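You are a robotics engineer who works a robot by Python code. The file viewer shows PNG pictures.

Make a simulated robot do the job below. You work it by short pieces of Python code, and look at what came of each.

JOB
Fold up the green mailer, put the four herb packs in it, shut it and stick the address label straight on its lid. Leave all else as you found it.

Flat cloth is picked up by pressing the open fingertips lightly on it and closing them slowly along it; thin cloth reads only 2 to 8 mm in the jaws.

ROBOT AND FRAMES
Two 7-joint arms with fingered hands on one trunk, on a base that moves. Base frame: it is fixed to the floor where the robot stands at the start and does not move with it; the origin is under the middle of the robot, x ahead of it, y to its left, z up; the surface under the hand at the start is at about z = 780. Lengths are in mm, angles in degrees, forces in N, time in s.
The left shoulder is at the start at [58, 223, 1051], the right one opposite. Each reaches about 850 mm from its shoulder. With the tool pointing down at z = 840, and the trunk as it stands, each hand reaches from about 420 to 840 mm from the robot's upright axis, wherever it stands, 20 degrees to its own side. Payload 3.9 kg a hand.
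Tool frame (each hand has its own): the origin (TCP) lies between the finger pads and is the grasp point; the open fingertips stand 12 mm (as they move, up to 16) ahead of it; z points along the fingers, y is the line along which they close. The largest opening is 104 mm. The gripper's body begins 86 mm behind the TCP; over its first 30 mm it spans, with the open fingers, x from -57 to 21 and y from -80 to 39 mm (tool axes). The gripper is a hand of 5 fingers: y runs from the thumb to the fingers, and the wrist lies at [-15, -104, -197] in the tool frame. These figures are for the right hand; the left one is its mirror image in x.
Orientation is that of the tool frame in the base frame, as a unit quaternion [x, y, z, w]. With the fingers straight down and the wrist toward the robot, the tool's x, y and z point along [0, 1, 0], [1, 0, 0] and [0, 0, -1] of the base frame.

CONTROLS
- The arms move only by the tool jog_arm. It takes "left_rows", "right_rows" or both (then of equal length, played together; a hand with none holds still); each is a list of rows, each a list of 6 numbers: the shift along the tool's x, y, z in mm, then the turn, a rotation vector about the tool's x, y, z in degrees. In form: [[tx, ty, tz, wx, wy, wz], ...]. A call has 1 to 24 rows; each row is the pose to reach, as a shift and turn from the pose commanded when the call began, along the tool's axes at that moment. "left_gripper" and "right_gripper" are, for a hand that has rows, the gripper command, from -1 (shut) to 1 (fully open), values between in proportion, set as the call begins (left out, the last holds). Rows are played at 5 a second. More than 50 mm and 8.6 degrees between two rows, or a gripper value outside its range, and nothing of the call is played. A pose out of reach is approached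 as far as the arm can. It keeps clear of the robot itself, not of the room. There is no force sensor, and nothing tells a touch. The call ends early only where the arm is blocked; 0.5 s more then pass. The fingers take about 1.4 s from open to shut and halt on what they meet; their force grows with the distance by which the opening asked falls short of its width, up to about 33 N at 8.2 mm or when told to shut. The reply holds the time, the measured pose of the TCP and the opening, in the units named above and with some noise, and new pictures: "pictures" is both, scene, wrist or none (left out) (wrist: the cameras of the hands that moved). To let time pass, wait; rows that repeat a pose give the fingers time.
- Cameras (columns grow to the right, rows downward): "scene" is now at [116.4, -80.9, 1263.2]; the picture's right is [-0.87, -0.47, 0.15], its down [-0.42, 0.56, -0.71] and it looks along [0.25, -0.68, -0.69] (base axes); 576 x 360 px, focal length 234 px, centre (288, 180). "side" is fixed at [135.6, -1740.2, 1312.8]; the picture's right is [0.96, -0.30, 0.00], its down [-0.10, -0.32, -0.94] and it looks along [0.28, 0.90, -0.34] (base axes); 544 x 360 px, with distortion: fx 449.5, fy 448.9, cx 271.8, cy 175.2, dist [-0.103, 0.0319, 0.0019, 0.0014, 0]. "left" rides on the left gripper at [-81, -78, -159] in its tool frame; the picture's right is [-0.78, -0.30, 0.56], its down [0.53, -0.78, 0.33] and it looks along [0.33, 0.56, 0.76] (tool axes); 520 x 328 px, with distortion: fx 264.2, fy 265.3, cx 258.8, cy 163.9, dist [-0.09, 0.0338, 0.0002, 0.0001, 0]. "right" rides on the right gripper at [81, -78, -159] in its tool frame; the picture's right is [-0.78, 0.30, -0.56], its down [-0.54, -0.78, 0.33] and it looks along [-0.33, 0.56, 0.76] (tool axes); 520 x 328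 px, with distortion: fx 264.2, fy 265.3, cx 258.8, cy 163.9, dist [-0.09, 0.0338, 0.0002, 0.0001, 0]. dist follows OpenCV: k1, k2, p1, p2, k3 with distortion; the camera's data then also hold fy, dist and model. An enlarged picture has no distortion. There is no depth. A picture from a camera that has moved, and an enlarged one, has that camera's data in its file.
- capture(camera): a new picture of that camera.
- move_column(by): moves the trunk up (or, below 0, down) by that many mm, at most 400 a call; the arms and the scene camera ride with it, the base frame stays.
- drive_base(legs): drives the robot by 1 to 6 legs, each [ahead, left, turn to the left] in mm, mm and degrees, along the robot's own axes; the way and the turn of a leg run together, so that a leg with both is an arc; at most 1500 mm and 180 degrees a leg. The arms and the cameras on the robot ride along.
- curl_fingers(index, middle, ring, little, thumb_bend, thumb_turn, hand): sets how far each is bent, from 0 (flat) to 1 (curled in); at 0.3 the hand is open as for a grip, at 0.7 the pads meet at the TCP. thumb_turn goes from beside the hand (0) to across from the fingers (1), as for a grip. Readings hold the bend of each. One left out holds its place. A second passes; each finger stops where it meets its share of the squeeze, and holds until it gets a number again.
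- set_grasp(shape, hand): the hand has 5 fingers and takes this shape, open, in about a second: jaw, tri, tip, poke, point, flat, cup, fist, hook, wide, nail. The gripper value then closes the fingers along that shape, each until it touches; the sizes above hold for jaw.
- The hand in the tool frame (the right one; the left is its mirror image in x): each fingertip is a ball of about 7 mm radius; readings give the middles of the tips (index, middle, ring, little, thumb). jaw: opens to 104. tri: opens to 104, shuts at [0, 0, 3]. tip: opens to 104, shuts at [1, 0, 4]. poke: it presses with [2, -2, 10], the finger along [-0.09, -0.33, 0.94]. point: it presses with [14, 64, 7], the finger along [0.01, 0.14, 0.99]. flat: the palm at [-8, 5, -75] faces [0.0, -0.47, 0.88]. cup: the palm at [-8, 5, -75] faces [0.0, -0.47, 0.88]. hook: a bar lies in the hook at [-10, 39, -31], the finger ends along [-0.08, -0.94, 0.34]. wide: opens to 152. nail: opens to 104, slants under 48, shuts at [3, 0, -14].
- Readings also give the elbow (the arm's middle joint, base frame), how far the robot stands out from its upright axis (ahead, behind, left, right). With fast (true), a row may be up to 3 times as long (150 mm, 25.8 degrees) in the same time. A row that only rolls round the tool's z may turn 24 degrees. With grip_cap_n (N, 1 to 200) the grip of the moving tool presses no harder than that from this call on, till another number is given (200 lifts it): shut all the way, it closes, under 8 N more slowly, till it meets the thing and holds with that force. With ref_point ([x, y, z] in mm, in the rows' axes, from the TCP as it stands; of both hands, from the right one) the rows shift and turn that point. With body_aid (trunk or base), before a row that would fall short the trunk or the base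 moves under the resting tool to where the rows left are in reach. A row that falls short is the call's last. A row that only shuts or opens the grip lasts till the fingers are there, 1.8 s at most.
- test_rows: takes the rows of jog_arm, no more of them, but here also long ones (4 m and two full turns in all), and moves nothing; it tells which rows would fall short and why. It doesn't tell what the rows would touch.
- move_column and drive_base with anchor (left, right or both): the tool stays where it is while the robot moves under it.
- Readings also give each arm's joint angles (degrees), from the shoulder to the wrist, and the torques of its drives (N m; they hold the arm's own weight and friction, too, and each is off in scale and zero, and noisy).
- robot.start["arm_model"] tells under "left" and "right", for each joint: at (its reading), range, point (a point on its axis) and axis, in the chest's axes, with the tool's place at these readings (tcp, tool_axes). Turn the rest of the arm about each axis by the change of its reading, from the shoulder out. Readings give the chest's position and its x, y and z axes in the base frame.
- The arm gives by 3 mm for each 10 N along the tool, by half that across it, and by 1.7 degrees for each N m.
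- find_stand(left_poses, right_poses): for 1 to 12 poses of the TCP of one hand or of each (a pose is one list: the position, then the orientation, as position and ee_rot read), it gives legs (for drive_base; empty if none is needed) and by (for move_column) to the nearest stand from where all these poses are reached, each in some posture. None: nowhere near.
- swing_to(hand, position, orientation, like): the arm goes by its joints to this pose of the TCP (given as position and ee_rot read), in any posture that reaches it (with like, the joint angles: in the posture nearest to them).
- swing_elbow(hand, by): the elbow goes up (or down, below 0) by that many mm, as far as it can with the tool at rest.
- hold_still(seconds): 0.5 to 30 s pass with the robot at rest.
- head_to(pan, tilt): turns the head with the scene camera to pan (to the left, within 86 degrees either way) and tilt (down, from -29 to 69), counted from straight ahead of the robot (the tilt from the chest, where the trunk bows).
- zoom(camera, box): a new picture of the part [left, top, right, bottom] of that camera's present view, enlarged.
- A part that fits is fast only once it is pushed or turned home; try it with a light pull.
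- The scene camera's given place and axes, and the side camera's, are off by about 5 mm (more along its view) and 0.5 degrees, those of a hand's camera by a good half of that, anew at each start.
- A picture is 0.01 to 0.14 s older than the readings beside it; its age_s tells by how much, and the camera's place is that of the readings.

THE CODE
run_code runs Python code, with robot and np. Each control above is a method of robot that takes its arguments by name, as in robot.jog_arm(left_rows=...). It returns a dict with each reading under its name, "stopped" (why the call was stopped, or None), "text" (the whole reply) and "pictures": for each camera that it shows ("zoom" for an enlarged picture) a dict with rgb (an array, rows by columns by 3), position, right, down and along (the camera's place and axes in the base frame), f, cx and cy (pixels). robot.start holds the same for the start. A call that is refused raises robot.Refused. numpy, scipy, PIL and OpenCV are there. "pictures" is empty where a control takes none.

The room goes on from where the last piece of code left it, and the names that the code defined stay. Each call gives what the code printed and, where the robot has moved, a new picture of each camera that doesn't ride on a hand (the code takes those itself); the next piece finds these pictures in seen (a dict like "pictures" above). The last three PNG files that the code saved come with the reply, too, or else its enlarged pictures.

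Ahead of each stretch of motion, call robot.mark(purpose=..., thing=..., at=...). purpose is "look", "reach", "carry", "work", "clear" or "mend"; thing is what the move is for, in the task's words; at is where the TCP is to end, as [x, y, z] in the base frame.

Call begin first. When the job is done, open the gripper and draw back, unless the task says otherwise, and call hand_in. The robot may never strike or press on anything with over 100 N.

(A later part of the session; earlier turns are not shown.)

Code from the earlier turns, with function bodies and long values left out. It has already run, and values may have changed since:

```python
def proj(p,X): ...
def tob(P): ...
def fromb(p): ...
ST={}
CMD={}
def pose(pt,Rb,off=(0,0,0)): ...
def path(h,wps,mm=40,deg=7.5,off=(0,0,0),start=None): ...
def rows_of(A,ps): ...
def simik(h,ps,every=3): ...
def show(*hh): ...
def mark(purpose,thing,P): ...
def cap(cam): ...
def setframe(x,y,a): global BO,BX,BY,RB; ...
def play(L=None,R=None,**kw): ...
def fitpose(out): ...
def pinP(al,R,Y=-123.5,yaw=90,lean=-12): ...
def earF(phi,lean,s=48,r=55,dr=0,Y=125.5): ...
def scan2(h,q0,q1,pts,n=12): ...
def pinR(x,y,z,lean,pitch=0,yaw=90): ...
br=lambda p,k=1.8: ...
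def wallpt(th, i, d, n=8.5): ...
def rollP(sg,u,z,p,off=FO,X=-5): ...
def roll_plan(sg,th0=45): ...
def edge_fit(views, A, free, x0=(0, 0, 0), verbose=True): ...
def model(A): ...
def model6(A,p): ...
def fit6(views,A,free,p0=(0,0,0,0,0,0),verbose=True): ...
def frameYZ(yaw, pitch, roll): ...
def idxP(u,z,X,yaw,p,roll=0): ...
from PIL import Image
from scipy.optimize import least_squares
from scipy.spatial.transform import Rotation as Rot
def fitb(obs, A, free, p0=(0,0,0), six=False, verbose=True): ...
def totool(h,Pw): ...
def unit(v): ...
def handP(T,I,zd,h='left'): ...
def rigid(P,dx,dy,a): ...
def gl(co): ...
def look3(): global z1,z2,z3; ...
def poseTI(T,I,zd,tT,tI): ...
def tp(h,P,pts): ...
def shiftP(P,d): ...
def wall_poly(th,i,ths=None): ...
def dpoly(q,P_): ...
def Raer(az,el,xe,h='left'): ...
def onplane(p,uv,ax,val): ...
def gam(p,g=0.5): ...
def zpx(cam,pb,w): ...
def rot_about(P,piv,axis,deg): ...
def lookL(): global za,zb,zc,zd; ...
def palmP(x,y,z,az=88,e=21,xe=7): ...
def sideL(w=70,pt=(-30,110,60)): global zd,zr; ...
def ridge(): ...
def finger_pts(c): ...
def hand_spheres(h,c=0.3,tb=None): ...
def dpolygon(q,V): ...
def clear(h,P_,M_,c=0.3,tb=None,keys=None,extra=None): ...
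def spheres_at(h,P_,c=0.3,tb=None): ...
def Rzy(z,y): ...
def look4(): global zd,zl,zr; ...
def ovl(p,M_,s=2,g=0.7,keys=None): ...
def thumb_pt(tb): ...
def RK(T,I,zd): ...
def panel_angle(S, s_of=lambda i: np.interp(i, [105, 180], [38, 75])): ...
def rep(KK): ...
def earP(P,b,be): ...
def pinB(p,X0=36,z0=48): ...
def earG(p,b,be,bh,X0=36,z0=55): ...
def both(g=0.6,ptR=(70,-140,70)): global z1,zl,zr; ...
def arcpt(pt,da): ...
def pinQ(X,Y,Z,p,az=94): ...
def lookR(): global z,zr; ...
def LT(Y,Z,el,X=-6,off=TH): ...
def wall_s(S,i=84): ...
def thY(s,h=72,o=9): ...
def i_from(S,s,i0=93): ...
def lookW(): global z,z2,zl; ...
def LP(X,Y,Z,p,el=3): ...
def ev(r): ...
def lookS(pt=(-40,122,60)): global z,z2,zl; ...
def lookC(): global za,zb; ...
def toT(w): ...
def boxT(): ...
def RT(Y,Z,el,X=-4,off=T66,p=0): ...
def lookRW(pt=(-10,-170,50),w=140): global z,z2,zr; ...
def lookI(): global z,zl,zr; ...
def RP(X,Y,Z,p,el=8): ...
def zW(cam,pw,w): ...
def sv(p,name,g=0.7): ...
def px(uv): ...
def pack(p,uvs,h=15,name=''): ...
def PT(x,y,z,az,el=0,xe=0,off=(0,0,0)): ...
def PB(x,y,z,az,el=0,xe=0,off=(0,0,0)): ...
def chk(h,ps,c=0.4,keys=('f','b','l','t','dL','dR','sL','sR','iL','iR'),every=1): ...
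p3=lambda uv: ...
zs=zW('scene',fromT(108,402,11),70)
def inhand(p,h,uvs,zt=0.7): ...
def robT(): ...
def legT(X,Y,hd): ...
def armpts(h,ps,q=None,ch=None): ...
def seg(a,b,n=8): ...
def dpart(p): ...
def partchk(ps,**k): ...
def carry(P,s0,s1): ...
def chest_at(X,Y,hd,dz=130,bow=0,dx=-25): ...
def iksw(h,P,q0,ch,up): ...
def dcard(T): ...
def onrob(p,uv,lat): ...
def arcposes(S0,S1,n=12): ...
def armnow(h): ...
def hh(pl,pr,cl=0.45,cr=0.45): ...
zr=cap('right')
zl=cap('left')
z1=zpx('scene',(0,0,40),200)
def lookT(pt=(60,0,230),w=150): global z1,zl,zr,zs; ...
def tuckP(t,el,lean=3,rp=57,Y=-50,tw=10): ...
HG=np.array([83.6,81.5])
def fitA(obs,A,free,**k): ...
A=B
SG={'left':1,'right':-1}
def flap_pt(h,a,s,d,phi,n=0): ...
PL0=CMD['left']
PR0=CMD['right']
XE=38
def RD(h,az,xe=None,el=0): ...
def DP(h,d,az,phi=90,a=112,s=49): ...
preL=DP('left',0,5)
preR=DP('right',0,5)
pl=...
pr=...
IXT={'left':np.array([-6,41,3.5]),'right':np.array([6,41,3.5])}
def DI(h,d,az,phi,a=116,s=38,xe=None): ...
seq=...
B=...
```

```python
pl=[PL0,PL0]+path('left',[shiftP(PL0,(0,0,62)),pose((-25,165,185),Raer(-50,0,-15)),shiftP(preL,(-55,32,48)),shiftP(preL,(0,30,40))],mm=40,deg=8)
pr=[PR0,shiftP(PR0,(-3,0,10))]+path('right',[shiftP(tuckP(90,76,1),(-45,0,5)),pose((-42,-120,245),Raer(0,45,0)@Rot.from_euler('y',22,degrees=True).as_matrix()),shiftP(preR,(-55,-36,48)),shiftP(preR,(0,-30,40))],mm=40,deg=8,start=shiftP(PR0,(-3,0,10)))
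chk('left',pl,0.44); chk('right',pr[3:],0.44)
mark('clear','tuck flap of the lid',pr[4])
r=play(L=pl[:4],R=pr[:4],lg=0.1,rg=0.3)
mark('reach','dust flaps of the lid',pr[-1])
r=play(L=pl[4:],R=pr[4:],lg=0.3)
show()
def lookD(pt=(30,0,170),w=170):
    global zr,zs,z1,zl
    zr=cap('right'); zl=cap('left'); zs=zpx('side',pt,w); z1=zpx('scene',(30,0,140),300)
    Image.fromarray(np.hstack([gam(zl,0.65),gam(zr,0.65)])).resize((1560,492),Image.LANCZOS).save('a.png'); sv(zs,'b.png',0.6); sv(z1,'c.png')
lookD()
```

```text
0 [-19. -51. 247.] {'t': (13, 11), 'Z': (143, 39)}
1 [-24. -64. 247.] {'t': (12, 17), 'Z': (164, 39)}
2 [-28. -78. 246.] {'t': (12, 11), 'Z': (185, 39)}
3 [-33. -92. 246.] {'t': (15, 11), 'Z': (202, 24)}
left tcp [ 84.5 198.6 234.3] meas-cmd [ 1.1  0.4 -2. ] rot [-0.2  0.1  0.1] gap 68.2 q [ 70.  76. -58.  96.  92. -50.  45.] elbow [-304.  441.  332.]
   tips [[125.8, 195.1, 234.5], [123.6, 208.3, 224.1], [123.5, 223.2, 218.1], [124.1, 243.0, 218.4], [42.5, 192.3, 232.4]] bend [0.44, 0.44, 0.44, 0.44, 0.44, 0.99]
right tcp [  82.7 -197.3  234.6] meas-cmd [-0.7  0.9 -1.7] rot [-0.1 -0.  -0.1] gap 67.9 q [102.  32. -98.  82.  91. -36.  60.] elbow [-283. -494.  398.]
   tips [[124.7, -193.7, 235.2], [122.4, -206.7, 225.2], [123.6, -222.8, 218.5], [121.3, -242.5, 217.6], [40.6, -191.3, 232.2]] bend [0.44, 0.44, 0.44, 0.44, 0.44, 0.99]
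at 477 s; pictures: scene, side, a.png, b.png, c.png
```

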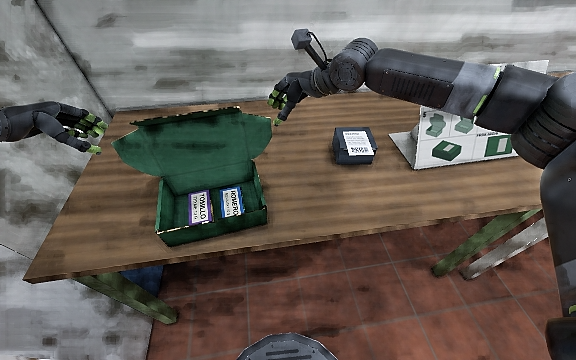

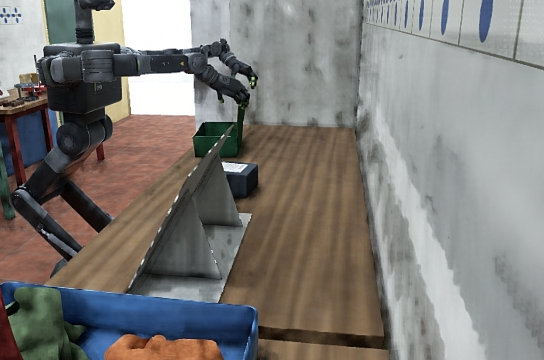

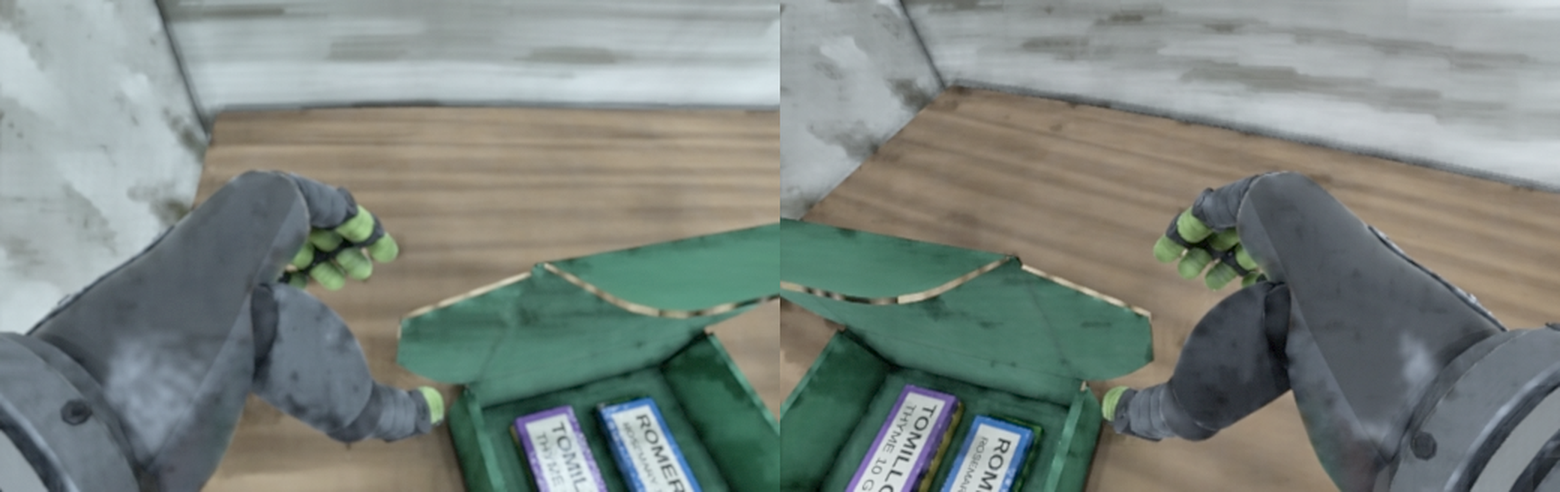

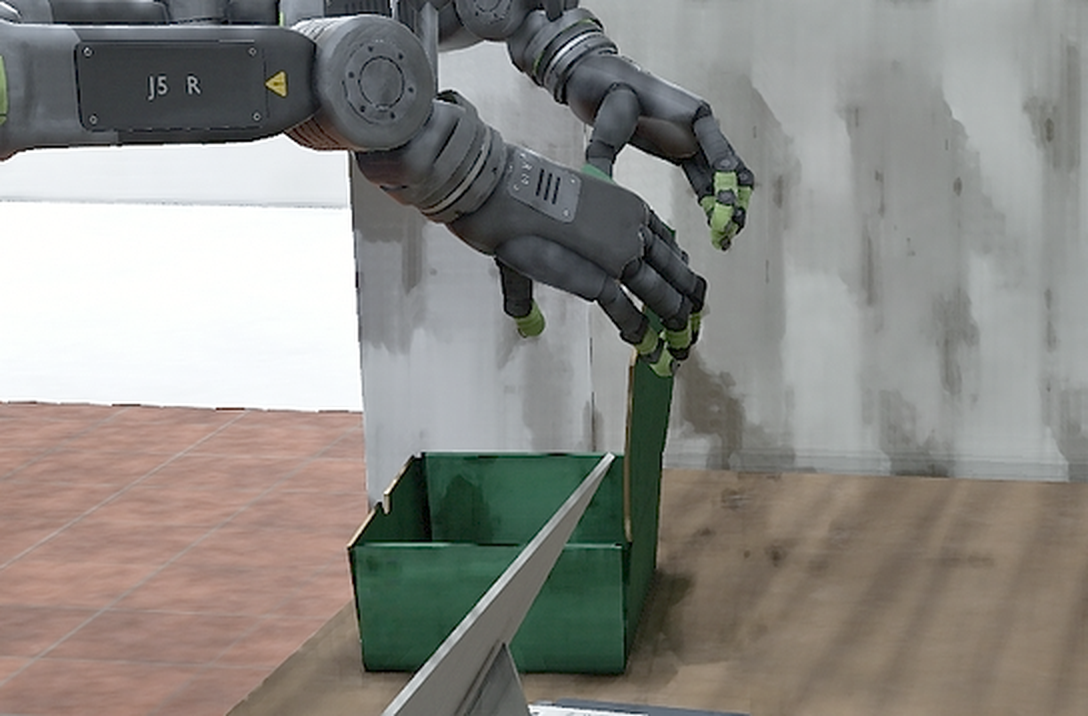

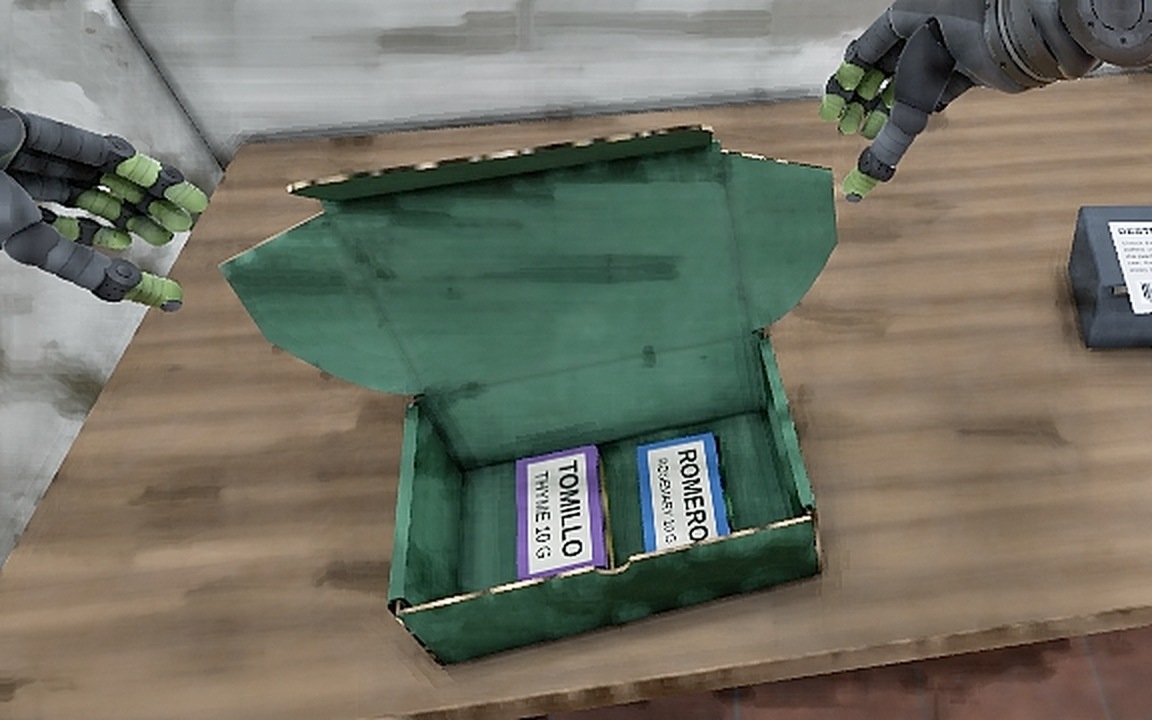

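```python
k43=lambda u,v:(u*4/3,v*4/3)
A.update(t=55,l=-3,b=88.5)
obs=[(z1,'f',2,(398,612)),(z1,'f',1,(811,518)),(z1,'dL',5,(220,266)),(z1,'dR',5,(833,169)),(z1,'l',1,(719,141)),(z1,'l',2,(320,203)),(z1,'sR',0,(820,571)),(z1,'f',3,(444,663)),(z1,'t',4,(305,184)),(z1,'t',3,(690,127)),
 (zl,'dL',5,k43(400,319)),(zl,'dL',4,k43(398,362)),(zl,'l',2,k43(532,266)),(zr,'dR',5,k43(371,313)),(zr,'dR',4,k43(373,359)),(zr,'l',1,k43(238,257)),(zs,'sR',0,(364,671)),(zs,'sR',1,(626,673)),(zs,'sR',3,(355,545))]
x,B,M_=fitb(obs,A,['f','l','t'],(0,0,0))
Image.fromarray(ovl(z1,M_,keys=['base','f','b','l','t','sL','sR','dL','dR'])).save('c.png')
Image.fromarray(ovl(zr,M_,keys=['base','f','b','l','t','sL','sR','dL','dR'])).save('b.png')
Image.fromarray(ovl(zl,M_,keys=['base','f','b','l','t','sL','sR','dL','dR'])).save('a.png')
```

```text
pose [-0.5  0.6  0.6] {'f': np.float64(84.8), 'l': np.float64(-4.9), 't': np.float64(56.5)}
res [[-2.0, 1.0], [0.1, -1.5], [-2.4, 0.6], [-2.7, -0.7], [-1.5, 0.8], [1.5, -0.6], [0.2, 0.5], [2.0, -0.7], [6.5, -1.2], [-9.0, 1.1], [1.6, -0.9], [0.2, 1.1], [1.3, -2.0], [-1.0, 0.3], [0.5, 1.3], [0.6, 1.7], [0.1, -0.4], [-0.0, -1.1], [1.0, 0.4]]
at 477 s; pictures: c.png, b.png, a.png
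```

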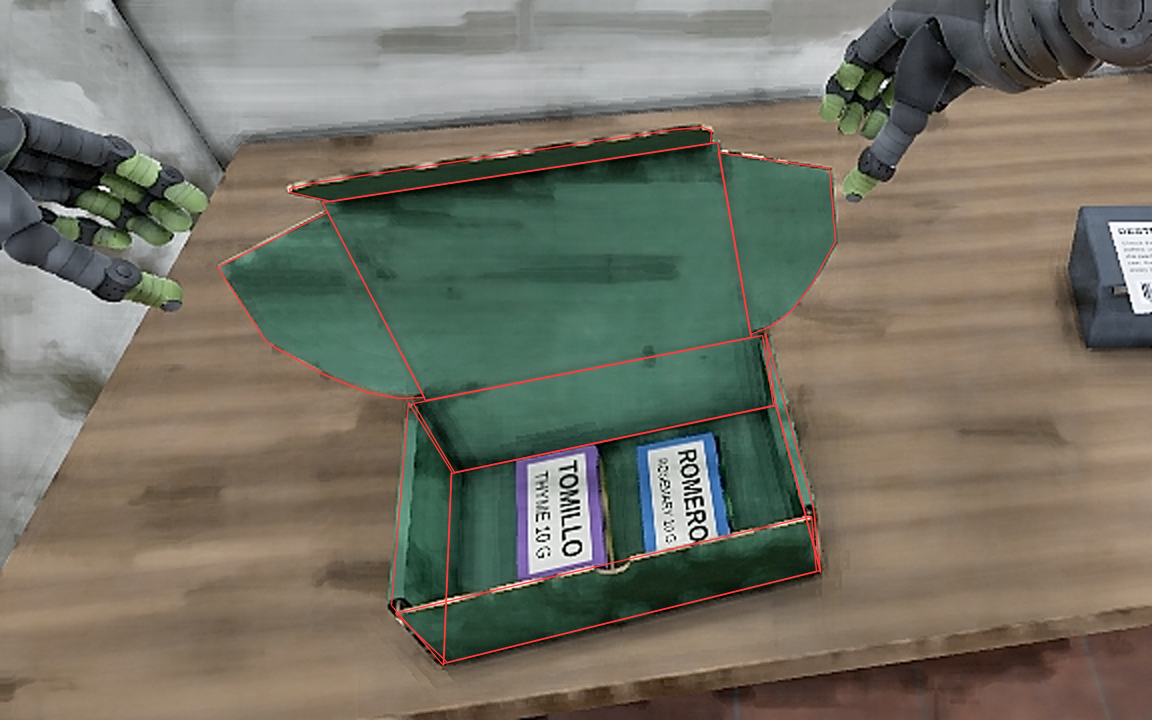

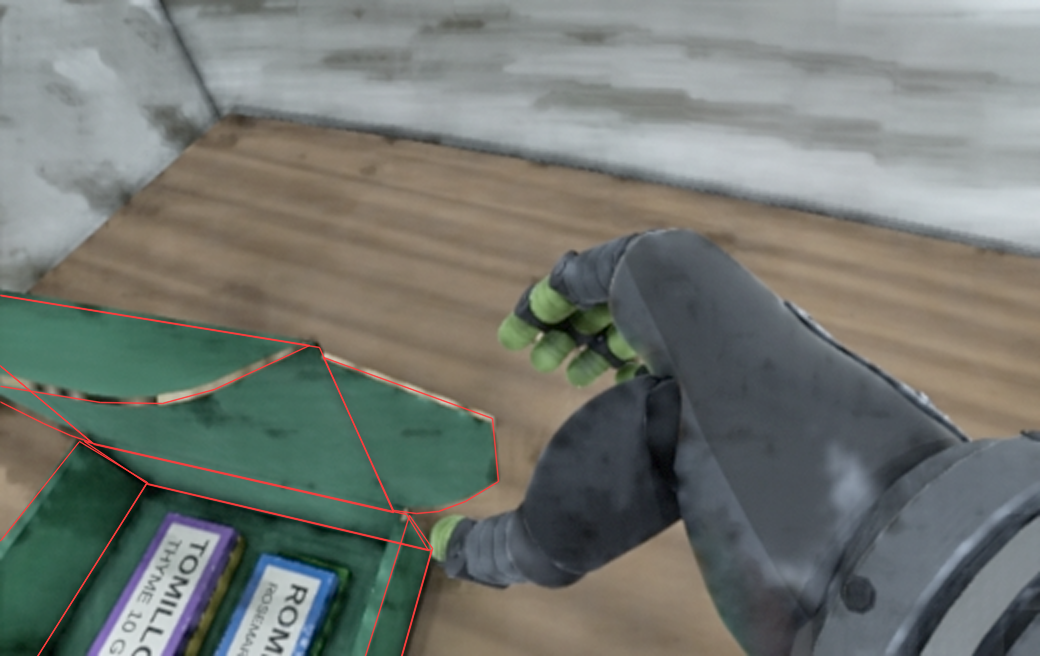

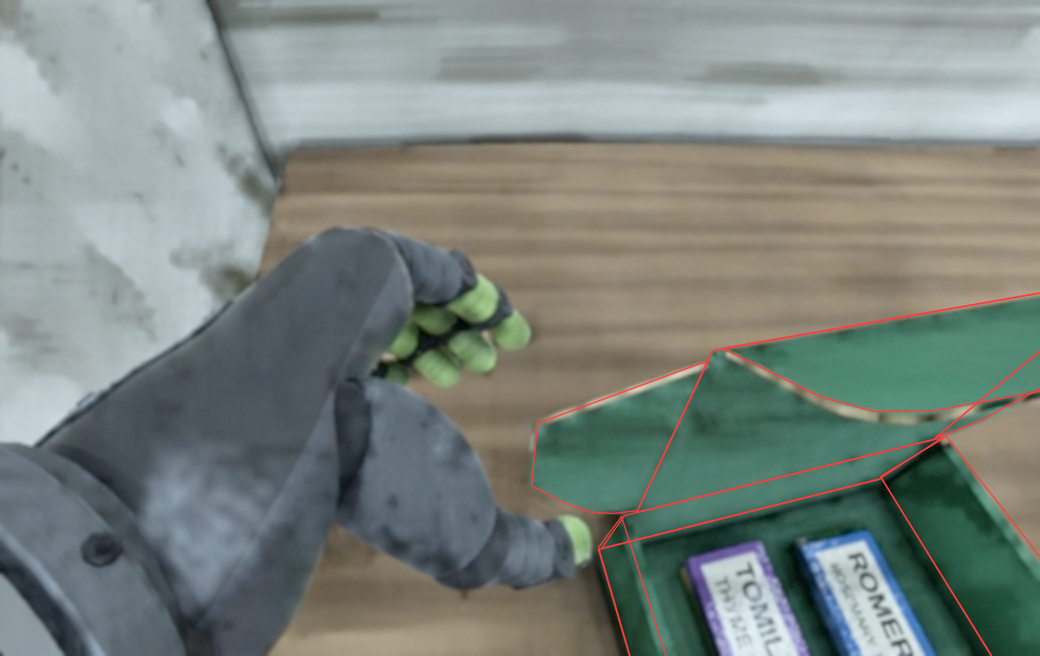

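```python
setframe(*x[:3]); A=B; M=model(A); HG=M['l'][0][[0,2]]; print(HG,boxT())
G={h:DP(h,0,2,95.5) for h in SG}
mark('reach','dust flaps of the lid',G['right'])
pl=path('left',[G['left']],mm=20); pr=path('right',[G['right']],mm=20)
r=play(L=pl,R=pr)
r=play(L=[G['left']]*2,R=[G['right']]*2,lg=-1,rg=-1,grip_cap_n=28)
show(); lookD()
```

```text
[83.59415586 81.472586  ] (array([-84.7,  52.9,   0. ]), np.float64(7.7))
left tcp [ 92.7 169.6 195.6] meas-cmd [-1.5  1.5 -0.1] rot [-0.5 -0.1 -0.1] gap 0.0 q [ 67.  73. -59.  95.  90. -45.  43.] elbow [-287.  439.  316.]
   tips [[95.5, 162.4, 196.7], [94.9, 179.0, 185.3], [92.2, 192.4, 178.1], [93.6, 209.9, 179.2], [83.8, 167.2, 194.4]] bend [0.7, 0.71, 0.72, 0.72, 0.68, 1.0]
right tcp [  94.5 -165.3  194.8] meas-cmd [ 0.2  2.8 -0.9] rot [-0.1  0.2 -0.1] gap 0.2 q [ 96.  27. -97.  77.  92. -34.  55.] elbow [-267. -466.  372.]
   tips [[98.5, -158.5, 196.0], [95.6, -174.0, 184.1], [94.4, -187.3, 177.3], [94.0, -207.2, 177.5], [86.4, -162.2, 193.8]] bend [0.71, 0.71, 0.71, 0.72, 0.68, 1.0]
at 482 s; pictures: scene, side, a.png, b.png, c.png
```

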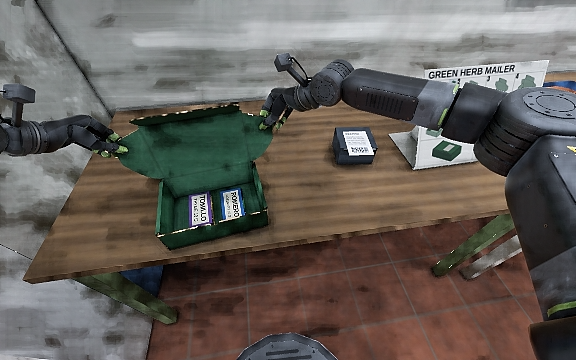

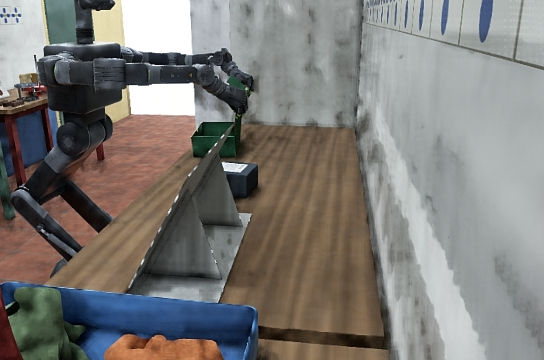

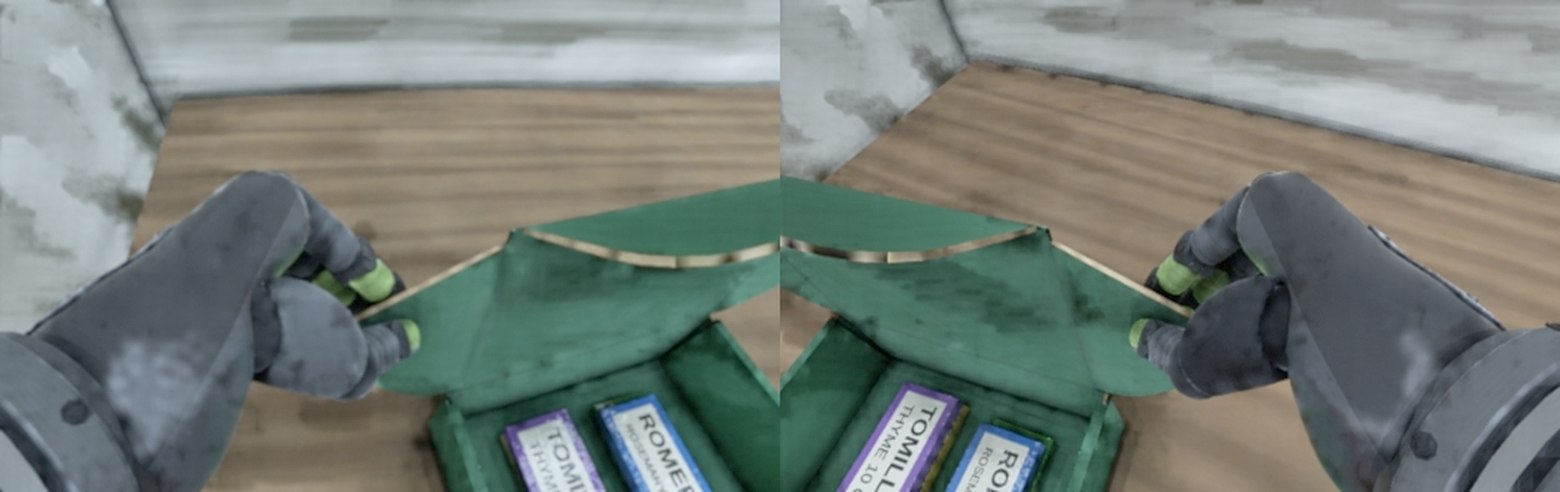

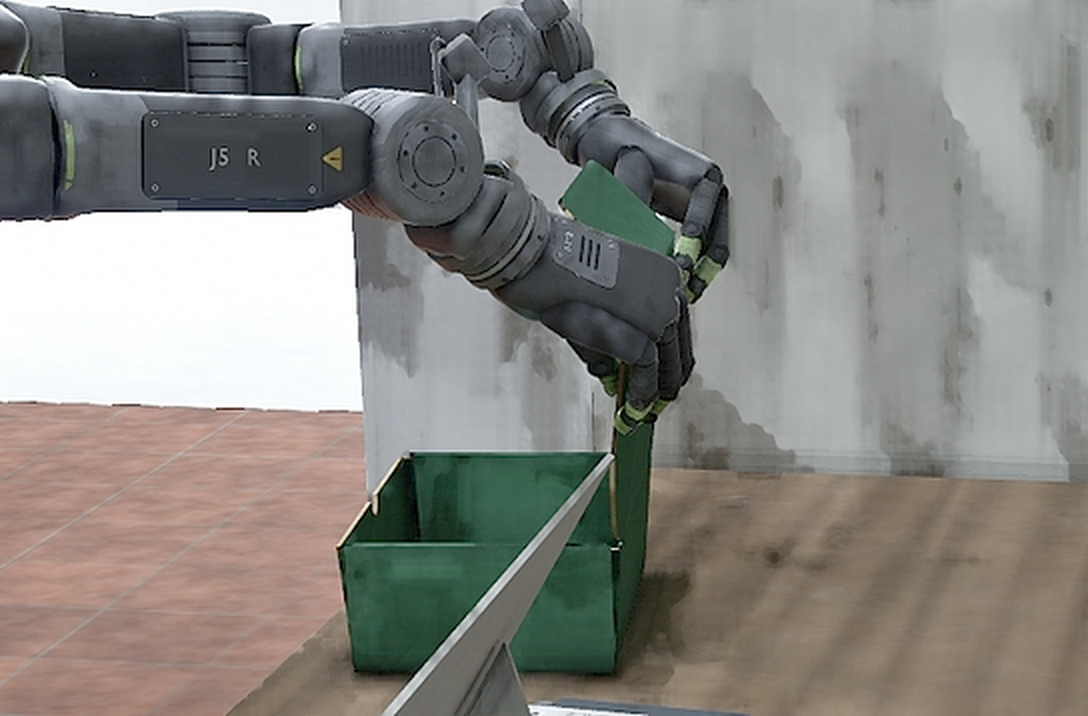

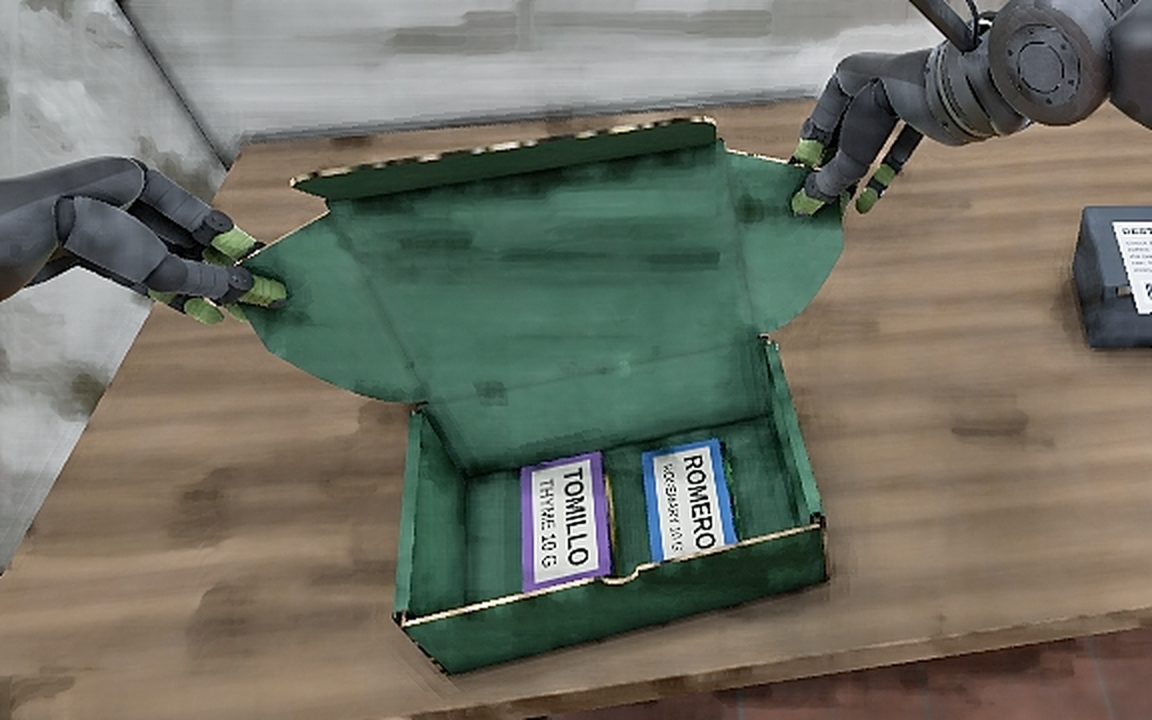

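```python
setframe(-5,0,0)
def DP(h,d,az,phi=90,a=112,s=49): return pose(flap_pt(h,a,s,d,phi),RD(h,az),(0,-3,3.5))
print([ (tob(DP(h,0,2,96.3)[0])-tob(CMD[h][0])).round(1) for h in SG])
sq=[(0,9),(5,16),(11,23),(18,30),(25,37),(32,44),(39,50),(46,55),(53,59),(60,62),(67,64)]
ph=np.linspace(96,91,len(sq))
pl=[DP('left',d,az,p) for (d,az),p in zip(sq,ph)]; pr=[DP('right',d,az,p) for (d,az),p in zip(sq,ph)]
r=robot.test_rows(left_rows=rows_of(CMD['left'],pl),right_rows=rows_of(CMD['right'],pr)); print(r['text'][:120]); print([l[:200] for l in r['text'].split('\n') if 'fingertips' not in l])
mark('work','dust flaps of the lid',pr[-1])
r=play(L=pl[:6],R=pr[:6])
show(); lookD()
```

```text
[array([-0.4,  0.1, -0.2]), array([-0.4, -0.1, -0.2])]
every row is in reach
left fingertips at the last pose, as now bent (base frame): [[547.0, 176.0, 978.0], [535.0, 186.0,
['every row is in reach']
left tcp [ 65.2 161.6 198.3] meas-cmd [ 0.  -0.6  0.7] rot [ 0.  -0.2 -0.5] gap 0.0 q [ 66.  72. -61. 122.  38. -74. 120.] elbow [-280.  433.  312.]
   tips [[70.3, 156.1, 201.0], [61.8, 168.2, 187.0], [52.4, 180.0, 179.5], [39.0, 192.4, 182.2], [58.0, 153.3, 194.9]] bend [0.71, 0.71, 0.71, 0.72, 0.68, 1.0]
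right tcp [  64.  -160.9  197.5] meas-cmd [-1.2  1.3 -0.1] rot [-0.4  0.1  0.1] gap 0.2 q [ 102.   22. -103.  100.   44.  -68.  138.] elbow [-250. -444.  402.]
   tips [[69.5, -158.2, 198.0], [60.4, -168.2, 186.8], [53.5, -180.2, 180.4], [35.8, -191.9, 180.3], [57.3, -155.2, 194.0]] bend [0.71, 0.71, 0.7, 0.72, 0.68, 1.0]
at 483 s; pictures: scene, side, a.png, b.png, c.png
```

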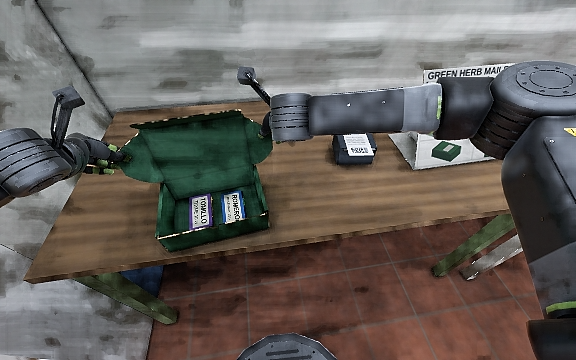

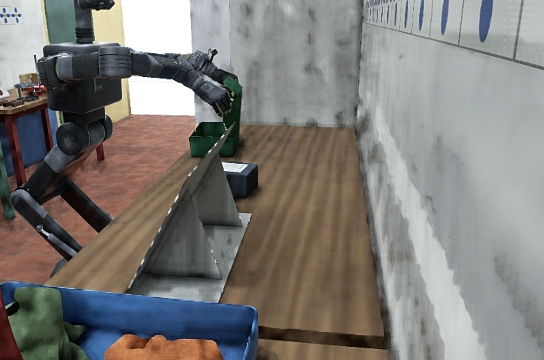

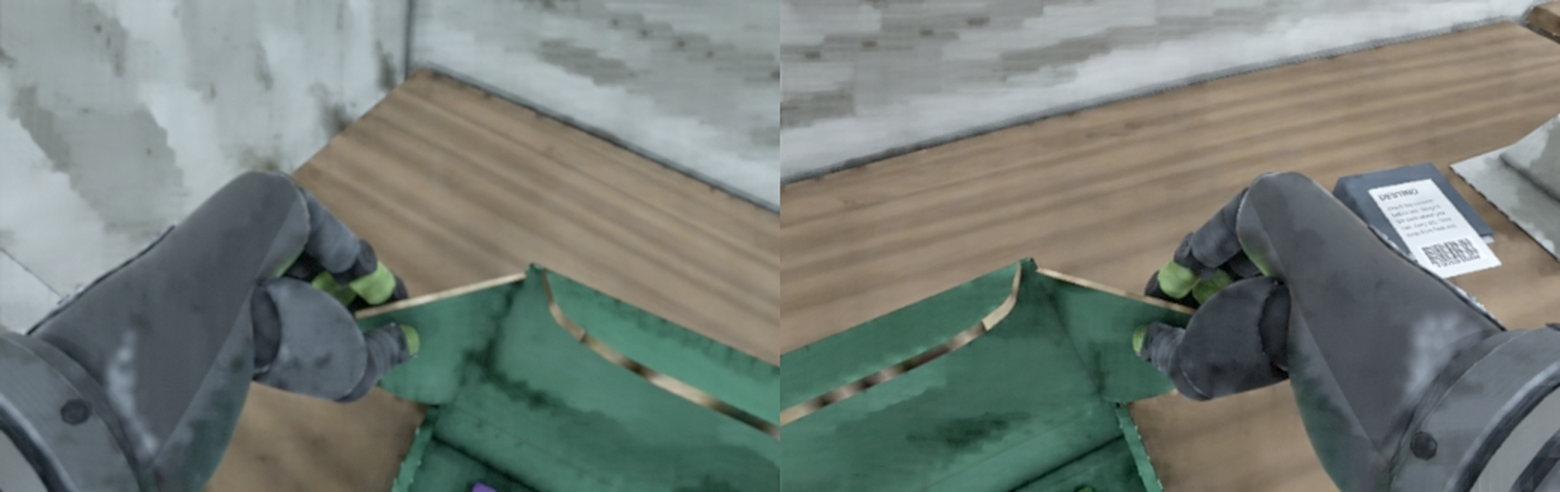

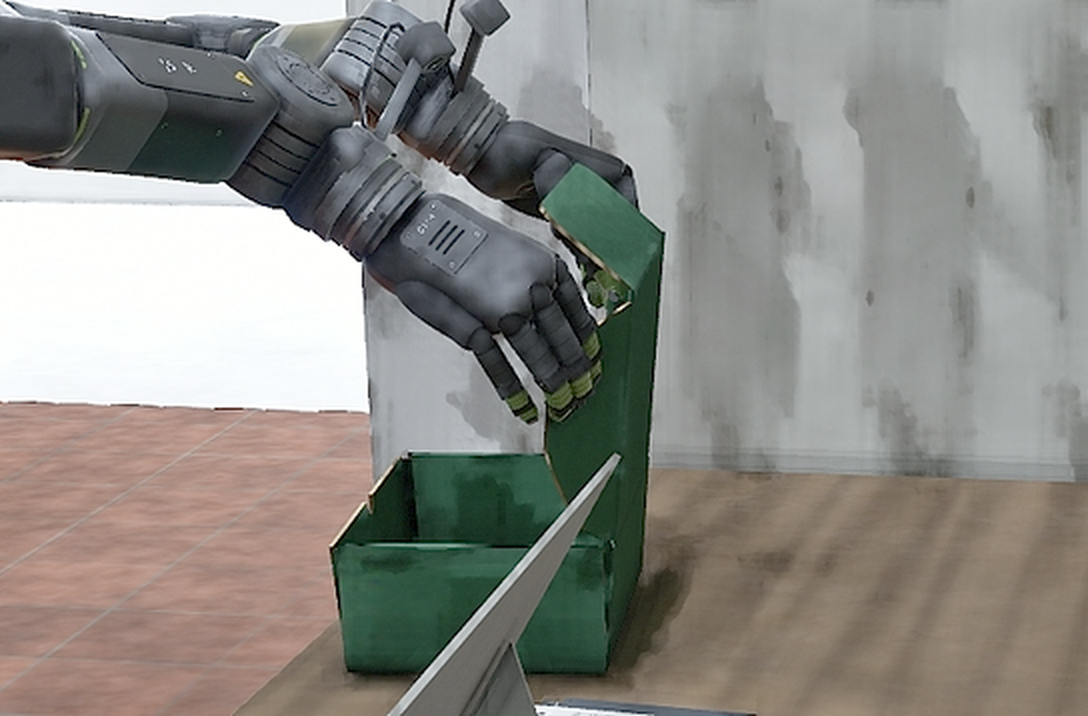

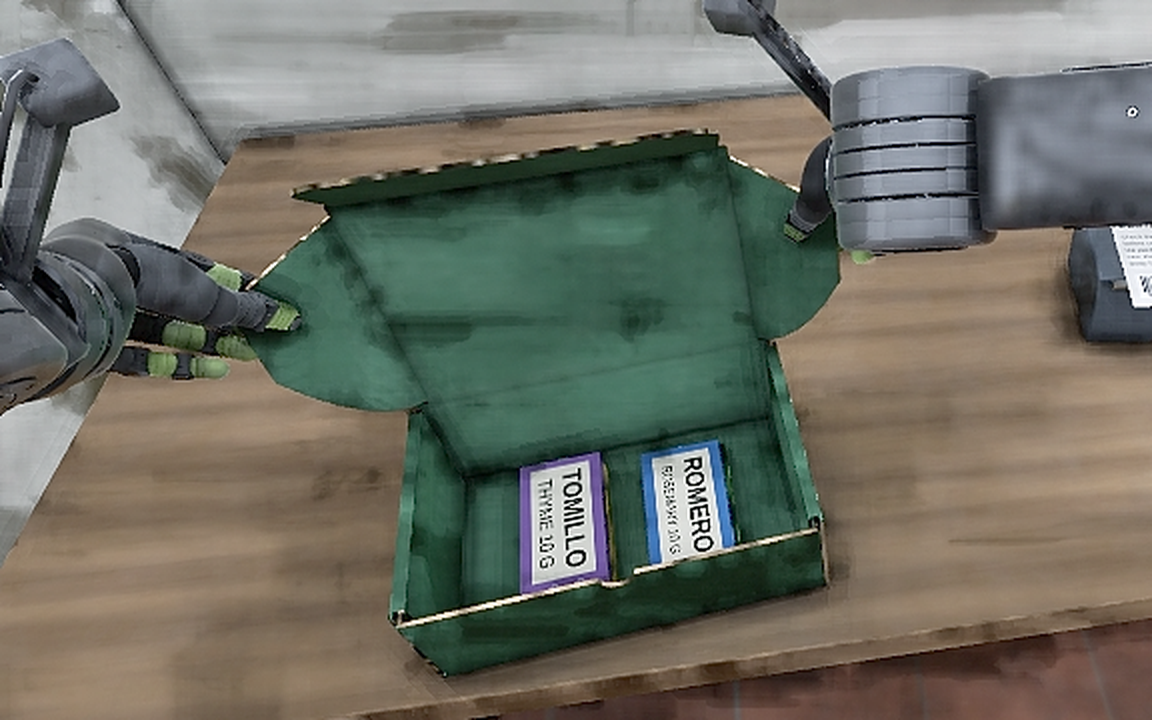

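```python
ex=[(75,65),(83,66)]
pl2=pl[6:]+[DP('left',d,az,91) for d,az in ex]; pr2=pr[6:]+[DP('right',d,az,91) for d,az in ex]
print(hh(pl2,pr2,0.7,0.7))
r=robot.test_rows(left_rows=rows_of(CMD['left'],pl2),right_rows=rows_of(CMD['right'],pr2)); print([l[:200] for l in r['text'].split('\n') if 'fingertips' not in l])
assert r['text'].startswith('every')
r=play(L=pl2,R=pr2)
show(); lookD()
```

```text
[180, 158, 138, 120, 105, 89, 71]
['every row is in reach']
left tcp [ 36.  129.5 198.7] meas-cmd [-0.2  2.9  1.6] rot [ 0.3 -0.2  0.8] gap 0.0 q [  70.   55.  -65.  126.   29. -110.  142.] elbow [-209.  371.  282.]
   tips [[43.5, 129.7, 199.4], [28.9, 133.2, 188.1], [15.0, 138.3, 183.4], [-0.2, 147.5, 182.6], [34.7, 120.1, 197.0]] bend [0.7, 0.72, 0.73, 0.72, 0.68, 1.0]
right tcp [  37.3 -127.5  196.5] meas-cmd [ 1.2 -0.9 -0.6] rot [-0.3 -0.1 -0.7] gap 0.2 q [ 101.    8. -101.   97.   47.  -94.  159.] elbow [-217. -368.  396.]
   tips [[45.6, -129.4, 197.5], [33.5, -131.4, 187.2], [16.5, -135.0, 181.4], [-0.6, -145.1, 179.1], [36.1, -119.2, 196.8]] bend [0.7, 0.71, 0.72, 0.72, 0.69, 1.0]
at 485 s; pictures: scene, side, a.png, b.png, c.png
```

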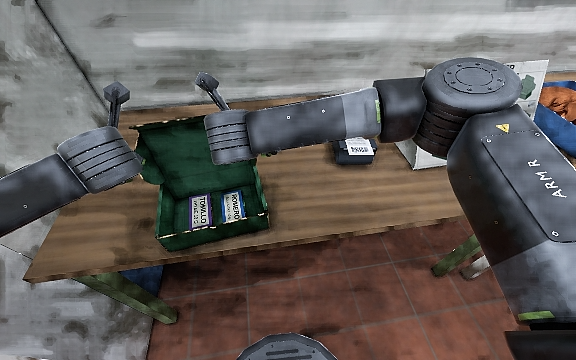

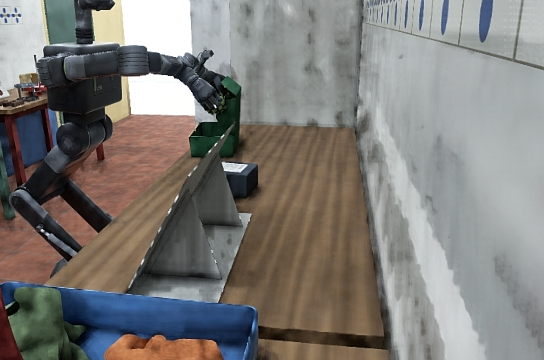

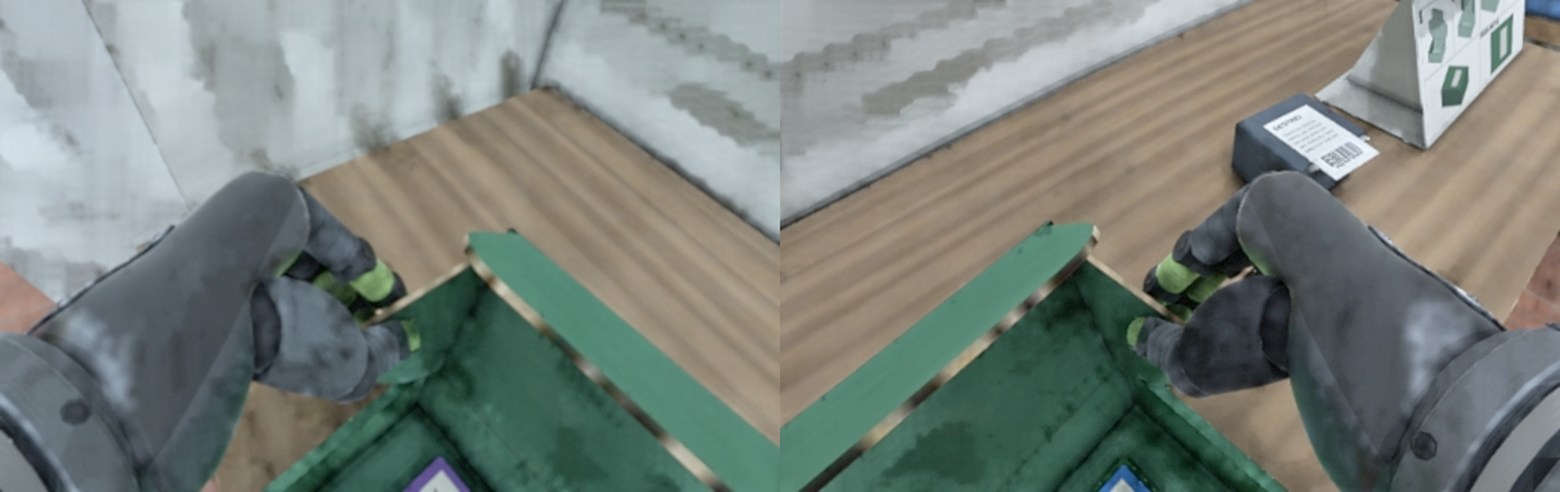

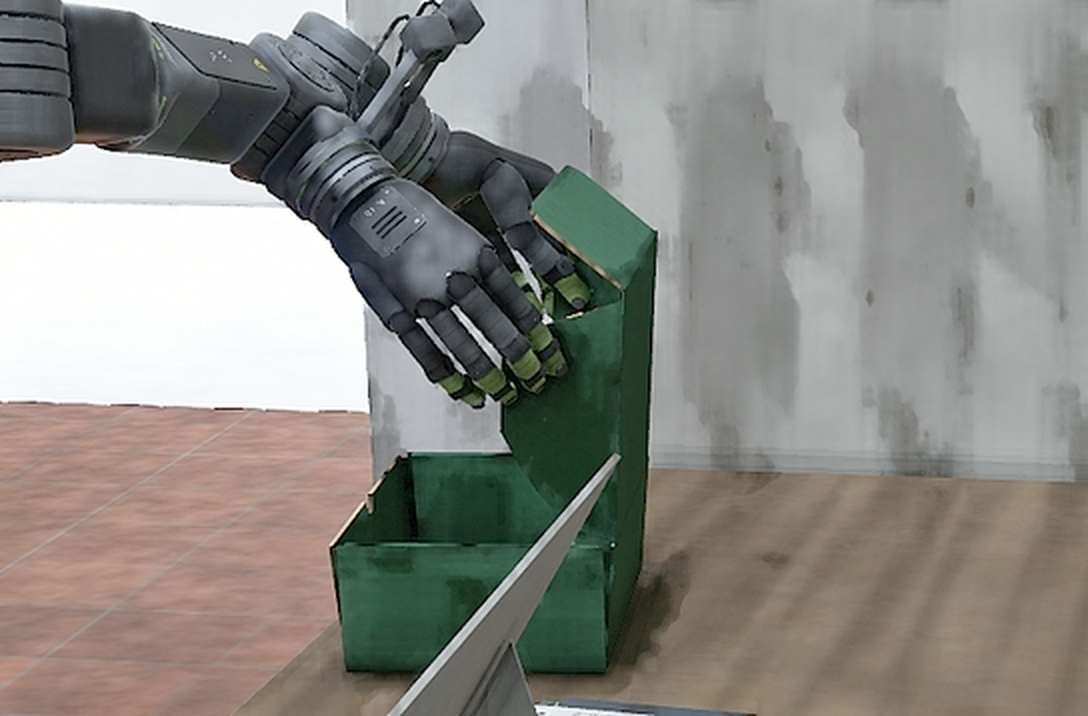

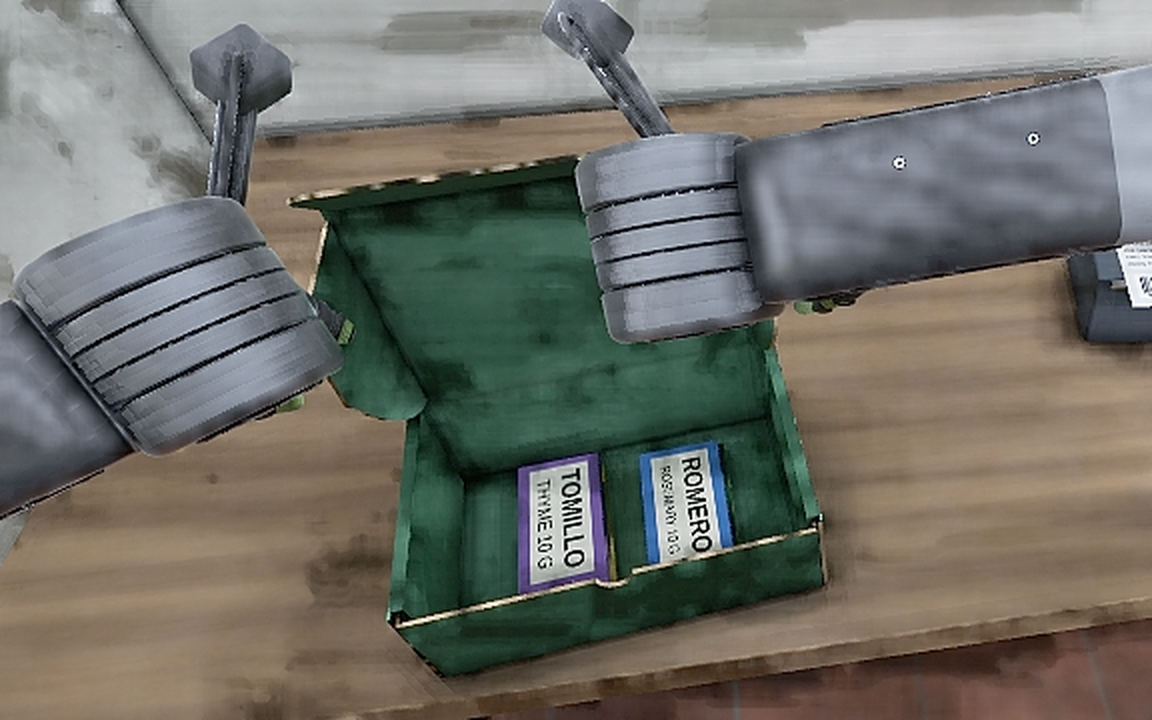

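```python
IXT={'left':np.array([-6,33,4.]),'right':np.array([6,33,4.])}
def DI(h,d,az,phi,a=116.5,s=38,n=7.5,ix=None): return pose(flap_pt(h,a,s,d,phi,n),RD(h,az),IXT[h] if ix is None else ix*np.array([-SG[h],1,1]))
print([(tob(DI(h,83,66,91,s=43.5,n=6,ix=np.array([6,5,4.]))[0])-tob(CMD[h][0])).round(1) for h in SG])
sq=[(83,64,43.5,14),(84,60,43,24),(85,54,42,33),(87,47,41,33),(89,40,40,33),(91,33,39,33),(94,26,38,33),(97,19,37,33),(99,12,36,33),(101,5,35,33),(102,-1,34,33)]
pl=[DI('left',d,az,90,s=s_,ix=np.array([6,y_,4.])) for d,az,s_,y_ in sq]; pr=[DI('right',d,az,90,s=s_,ix=np.array([6,y_,4.])) for d,az,s_,y_ in sq]
print(hh(pl,pr,0.5,0.5))
for (d,az,s_,y_),P in zip(sq,pr):
    B=dict(A); B.update(dL=d-4,dR=d-4,l=1.5); print(d,az,tob(P[0]).round(),clear('right',P,model(B),np.interp(y_,[5,33],[0.7,0.5]),keys=['l','t','dR']))
r=robot.test_rows(left_rows=rows_of(CMD['left'],pl),right_rows=rows_of(CMD['right'],pr)); print([l[:200] for l in r['text'].split('\n') if 'fingertips' not in l]); simik('left',pl,2); simik('right',pr,2)
```

```text
[array([-1.6,  0. ,  1.1]), array([-1.6, -0. ,  1.1])]
[66, 58, 62, 86, 111, 137, 164, 190, 206, 220, 219]
83 64 [  29. -120.  197.] {'dR': (-3, 5), 'Z': (172, 17)}
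84 60 [  23. -112.  197.] {'dR': (-3, 5), 'Z': (172, 17)}
85 54 [  17. -106.  197.] {'dR': (-4, 5), 'Z': (172, 17)}
87 47 [  15. -107.  197.] {'dR': (-4, 5), 'Z': (172, 17)}
89 40 [  14. -109.  197.] {'dR': (-4, 5), 'Z': (172, 17)}
91 33 [  13. -112.  197.] {'dR': (-4, 5), 'Z': (172, 17)}
94 26 [  12. -114.  197.] {'dR': (-4, 5), 'Z': (172, 17)}
97 19 [  12. -116.  197.] {'dR': (-4, 5), 'Z': (172, 17)}
99 12 [  13. -119.  197.] {'dR': (-4, 5), 'Z': (172, 17)}
101 5 [  14. -122.  197.] {'dR': (-4, 5), 'Z': (172, 17)}
102 -1 [  16. -125.  197.] {'dR': (-4, 5), 'Z': (172, 17)}
['every row is in reach']
0 [  70.   54.  -65.  127.   29. -109.  142.] 0.0 elbow [-206.  373.  281.] wrist [-137.   85.  344.]
2 [  69.   58.  -65.  131.   31. -101.  137.] 0.0 elbow [-220.  389.  286.] wrist [-152.  100.  344.]
4 [ 67.  68. -63. 132.  35. -83. 126.] 0.0 elbow [-258.  425.  302.] wrist [-152.  144.  344.]
6 [ 66.  76. -63. 130.  43. -64. 111.] 0.0 elbow [-292.  449.  320.] wrist [-140.  188.  344.]
8 [ 66.  80. -63. 124.  58. -48.  89.] 0.0 elbow [-312.  459.  331.] wrist [-117.  228.  344.]
10 [ 67.  80. -63. 115.  80. -42.  60.] 0.0 elbow [-314.  460.  332.] wrist [-86. 260. 344.]
0 [ 101.    9. -101.   99.   46.  -93.  159.] 0.0 elbow [-218. -372.  399.] wrist [-137.  -85.  344.]
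2 [ 102.   12. -101.  104.   44.  -87.  154.] 0.0 elbow [-223. -388.  401.] wrist [-152. -100.  344.]
4 [ 102.   20. -102.  108.   42.  -73.  143.] 0.0 elbow [-241. -428.  402.] wrist [-152. -144.  344.]
6 [ 103.   26. -103.  109.   44.  -57.  130.] 0.0 elbow [-260. -460.  402.] wrist [-140. -188.  344.]
8 [ 104.   30. -106.  105.   53.  -40.  111.] 0.0 elbow [-274. -479.  408.] wrist [-117. -228.  344.]
10 [ 105.   31. -108.   98.   77.  -28.   80.] 0.0 elbow [-279. -484.  411.] wrist [ -86. -260.  344.]
at 485 s; pictures: scene, side
```

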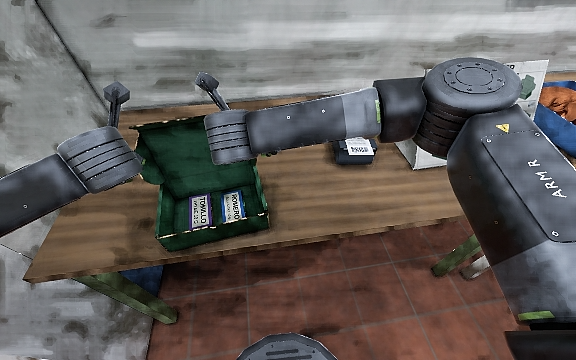

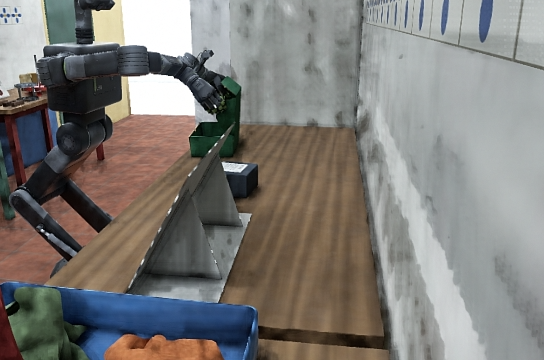

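```python
mark('work','dust flaps of the lid',pr[-1])
r=play(L=pl,R=pr,lg=0.0,rg=0.0,grip_cap_n=200)
show(); lookD()
```

```text
left tcp [ 17.  126.5 198.5] meas-cmd [1.1 1.4 1.1] rot [-0.1 -0.   0.1] gap 50.0 q [ 66.  81. -62. 115.  81. -41.  58.] elbow [-317.  459.  341.]
   tips [[46.8, 119.1, 199.0], [50.1, 132.6, 188.4], [50.9, 148.0, 181.6], [52.8, 166.5, 181.9], [-17.8, 124.9, 196.2]] bend [0.52, 0.5, 0.5, 0.5, 0.5, 1.0]
right tcp [  16.8 -124.6  198.2] meas-cmd [0.9 0.5 0.8] rot [-0.2  0.2 -0.1] gap 51.0 q [ 103.   31. -105.   97.   76.  -30.   79.] elbow [-279. -487.  402.]
   tips [[47.6, -116.8, 198.9], [50.1, -130.1, 188.1], [50.2, -145.5, 180.8], [53.3, -166.1, 181.5], [-17.5, -123.6, 195.2]] bend [0.52, 0.5, 0.5, 0.5, 0.51, 1.0]
at 488 s; pictures: scene, side, a.png, b.png, c.png
```

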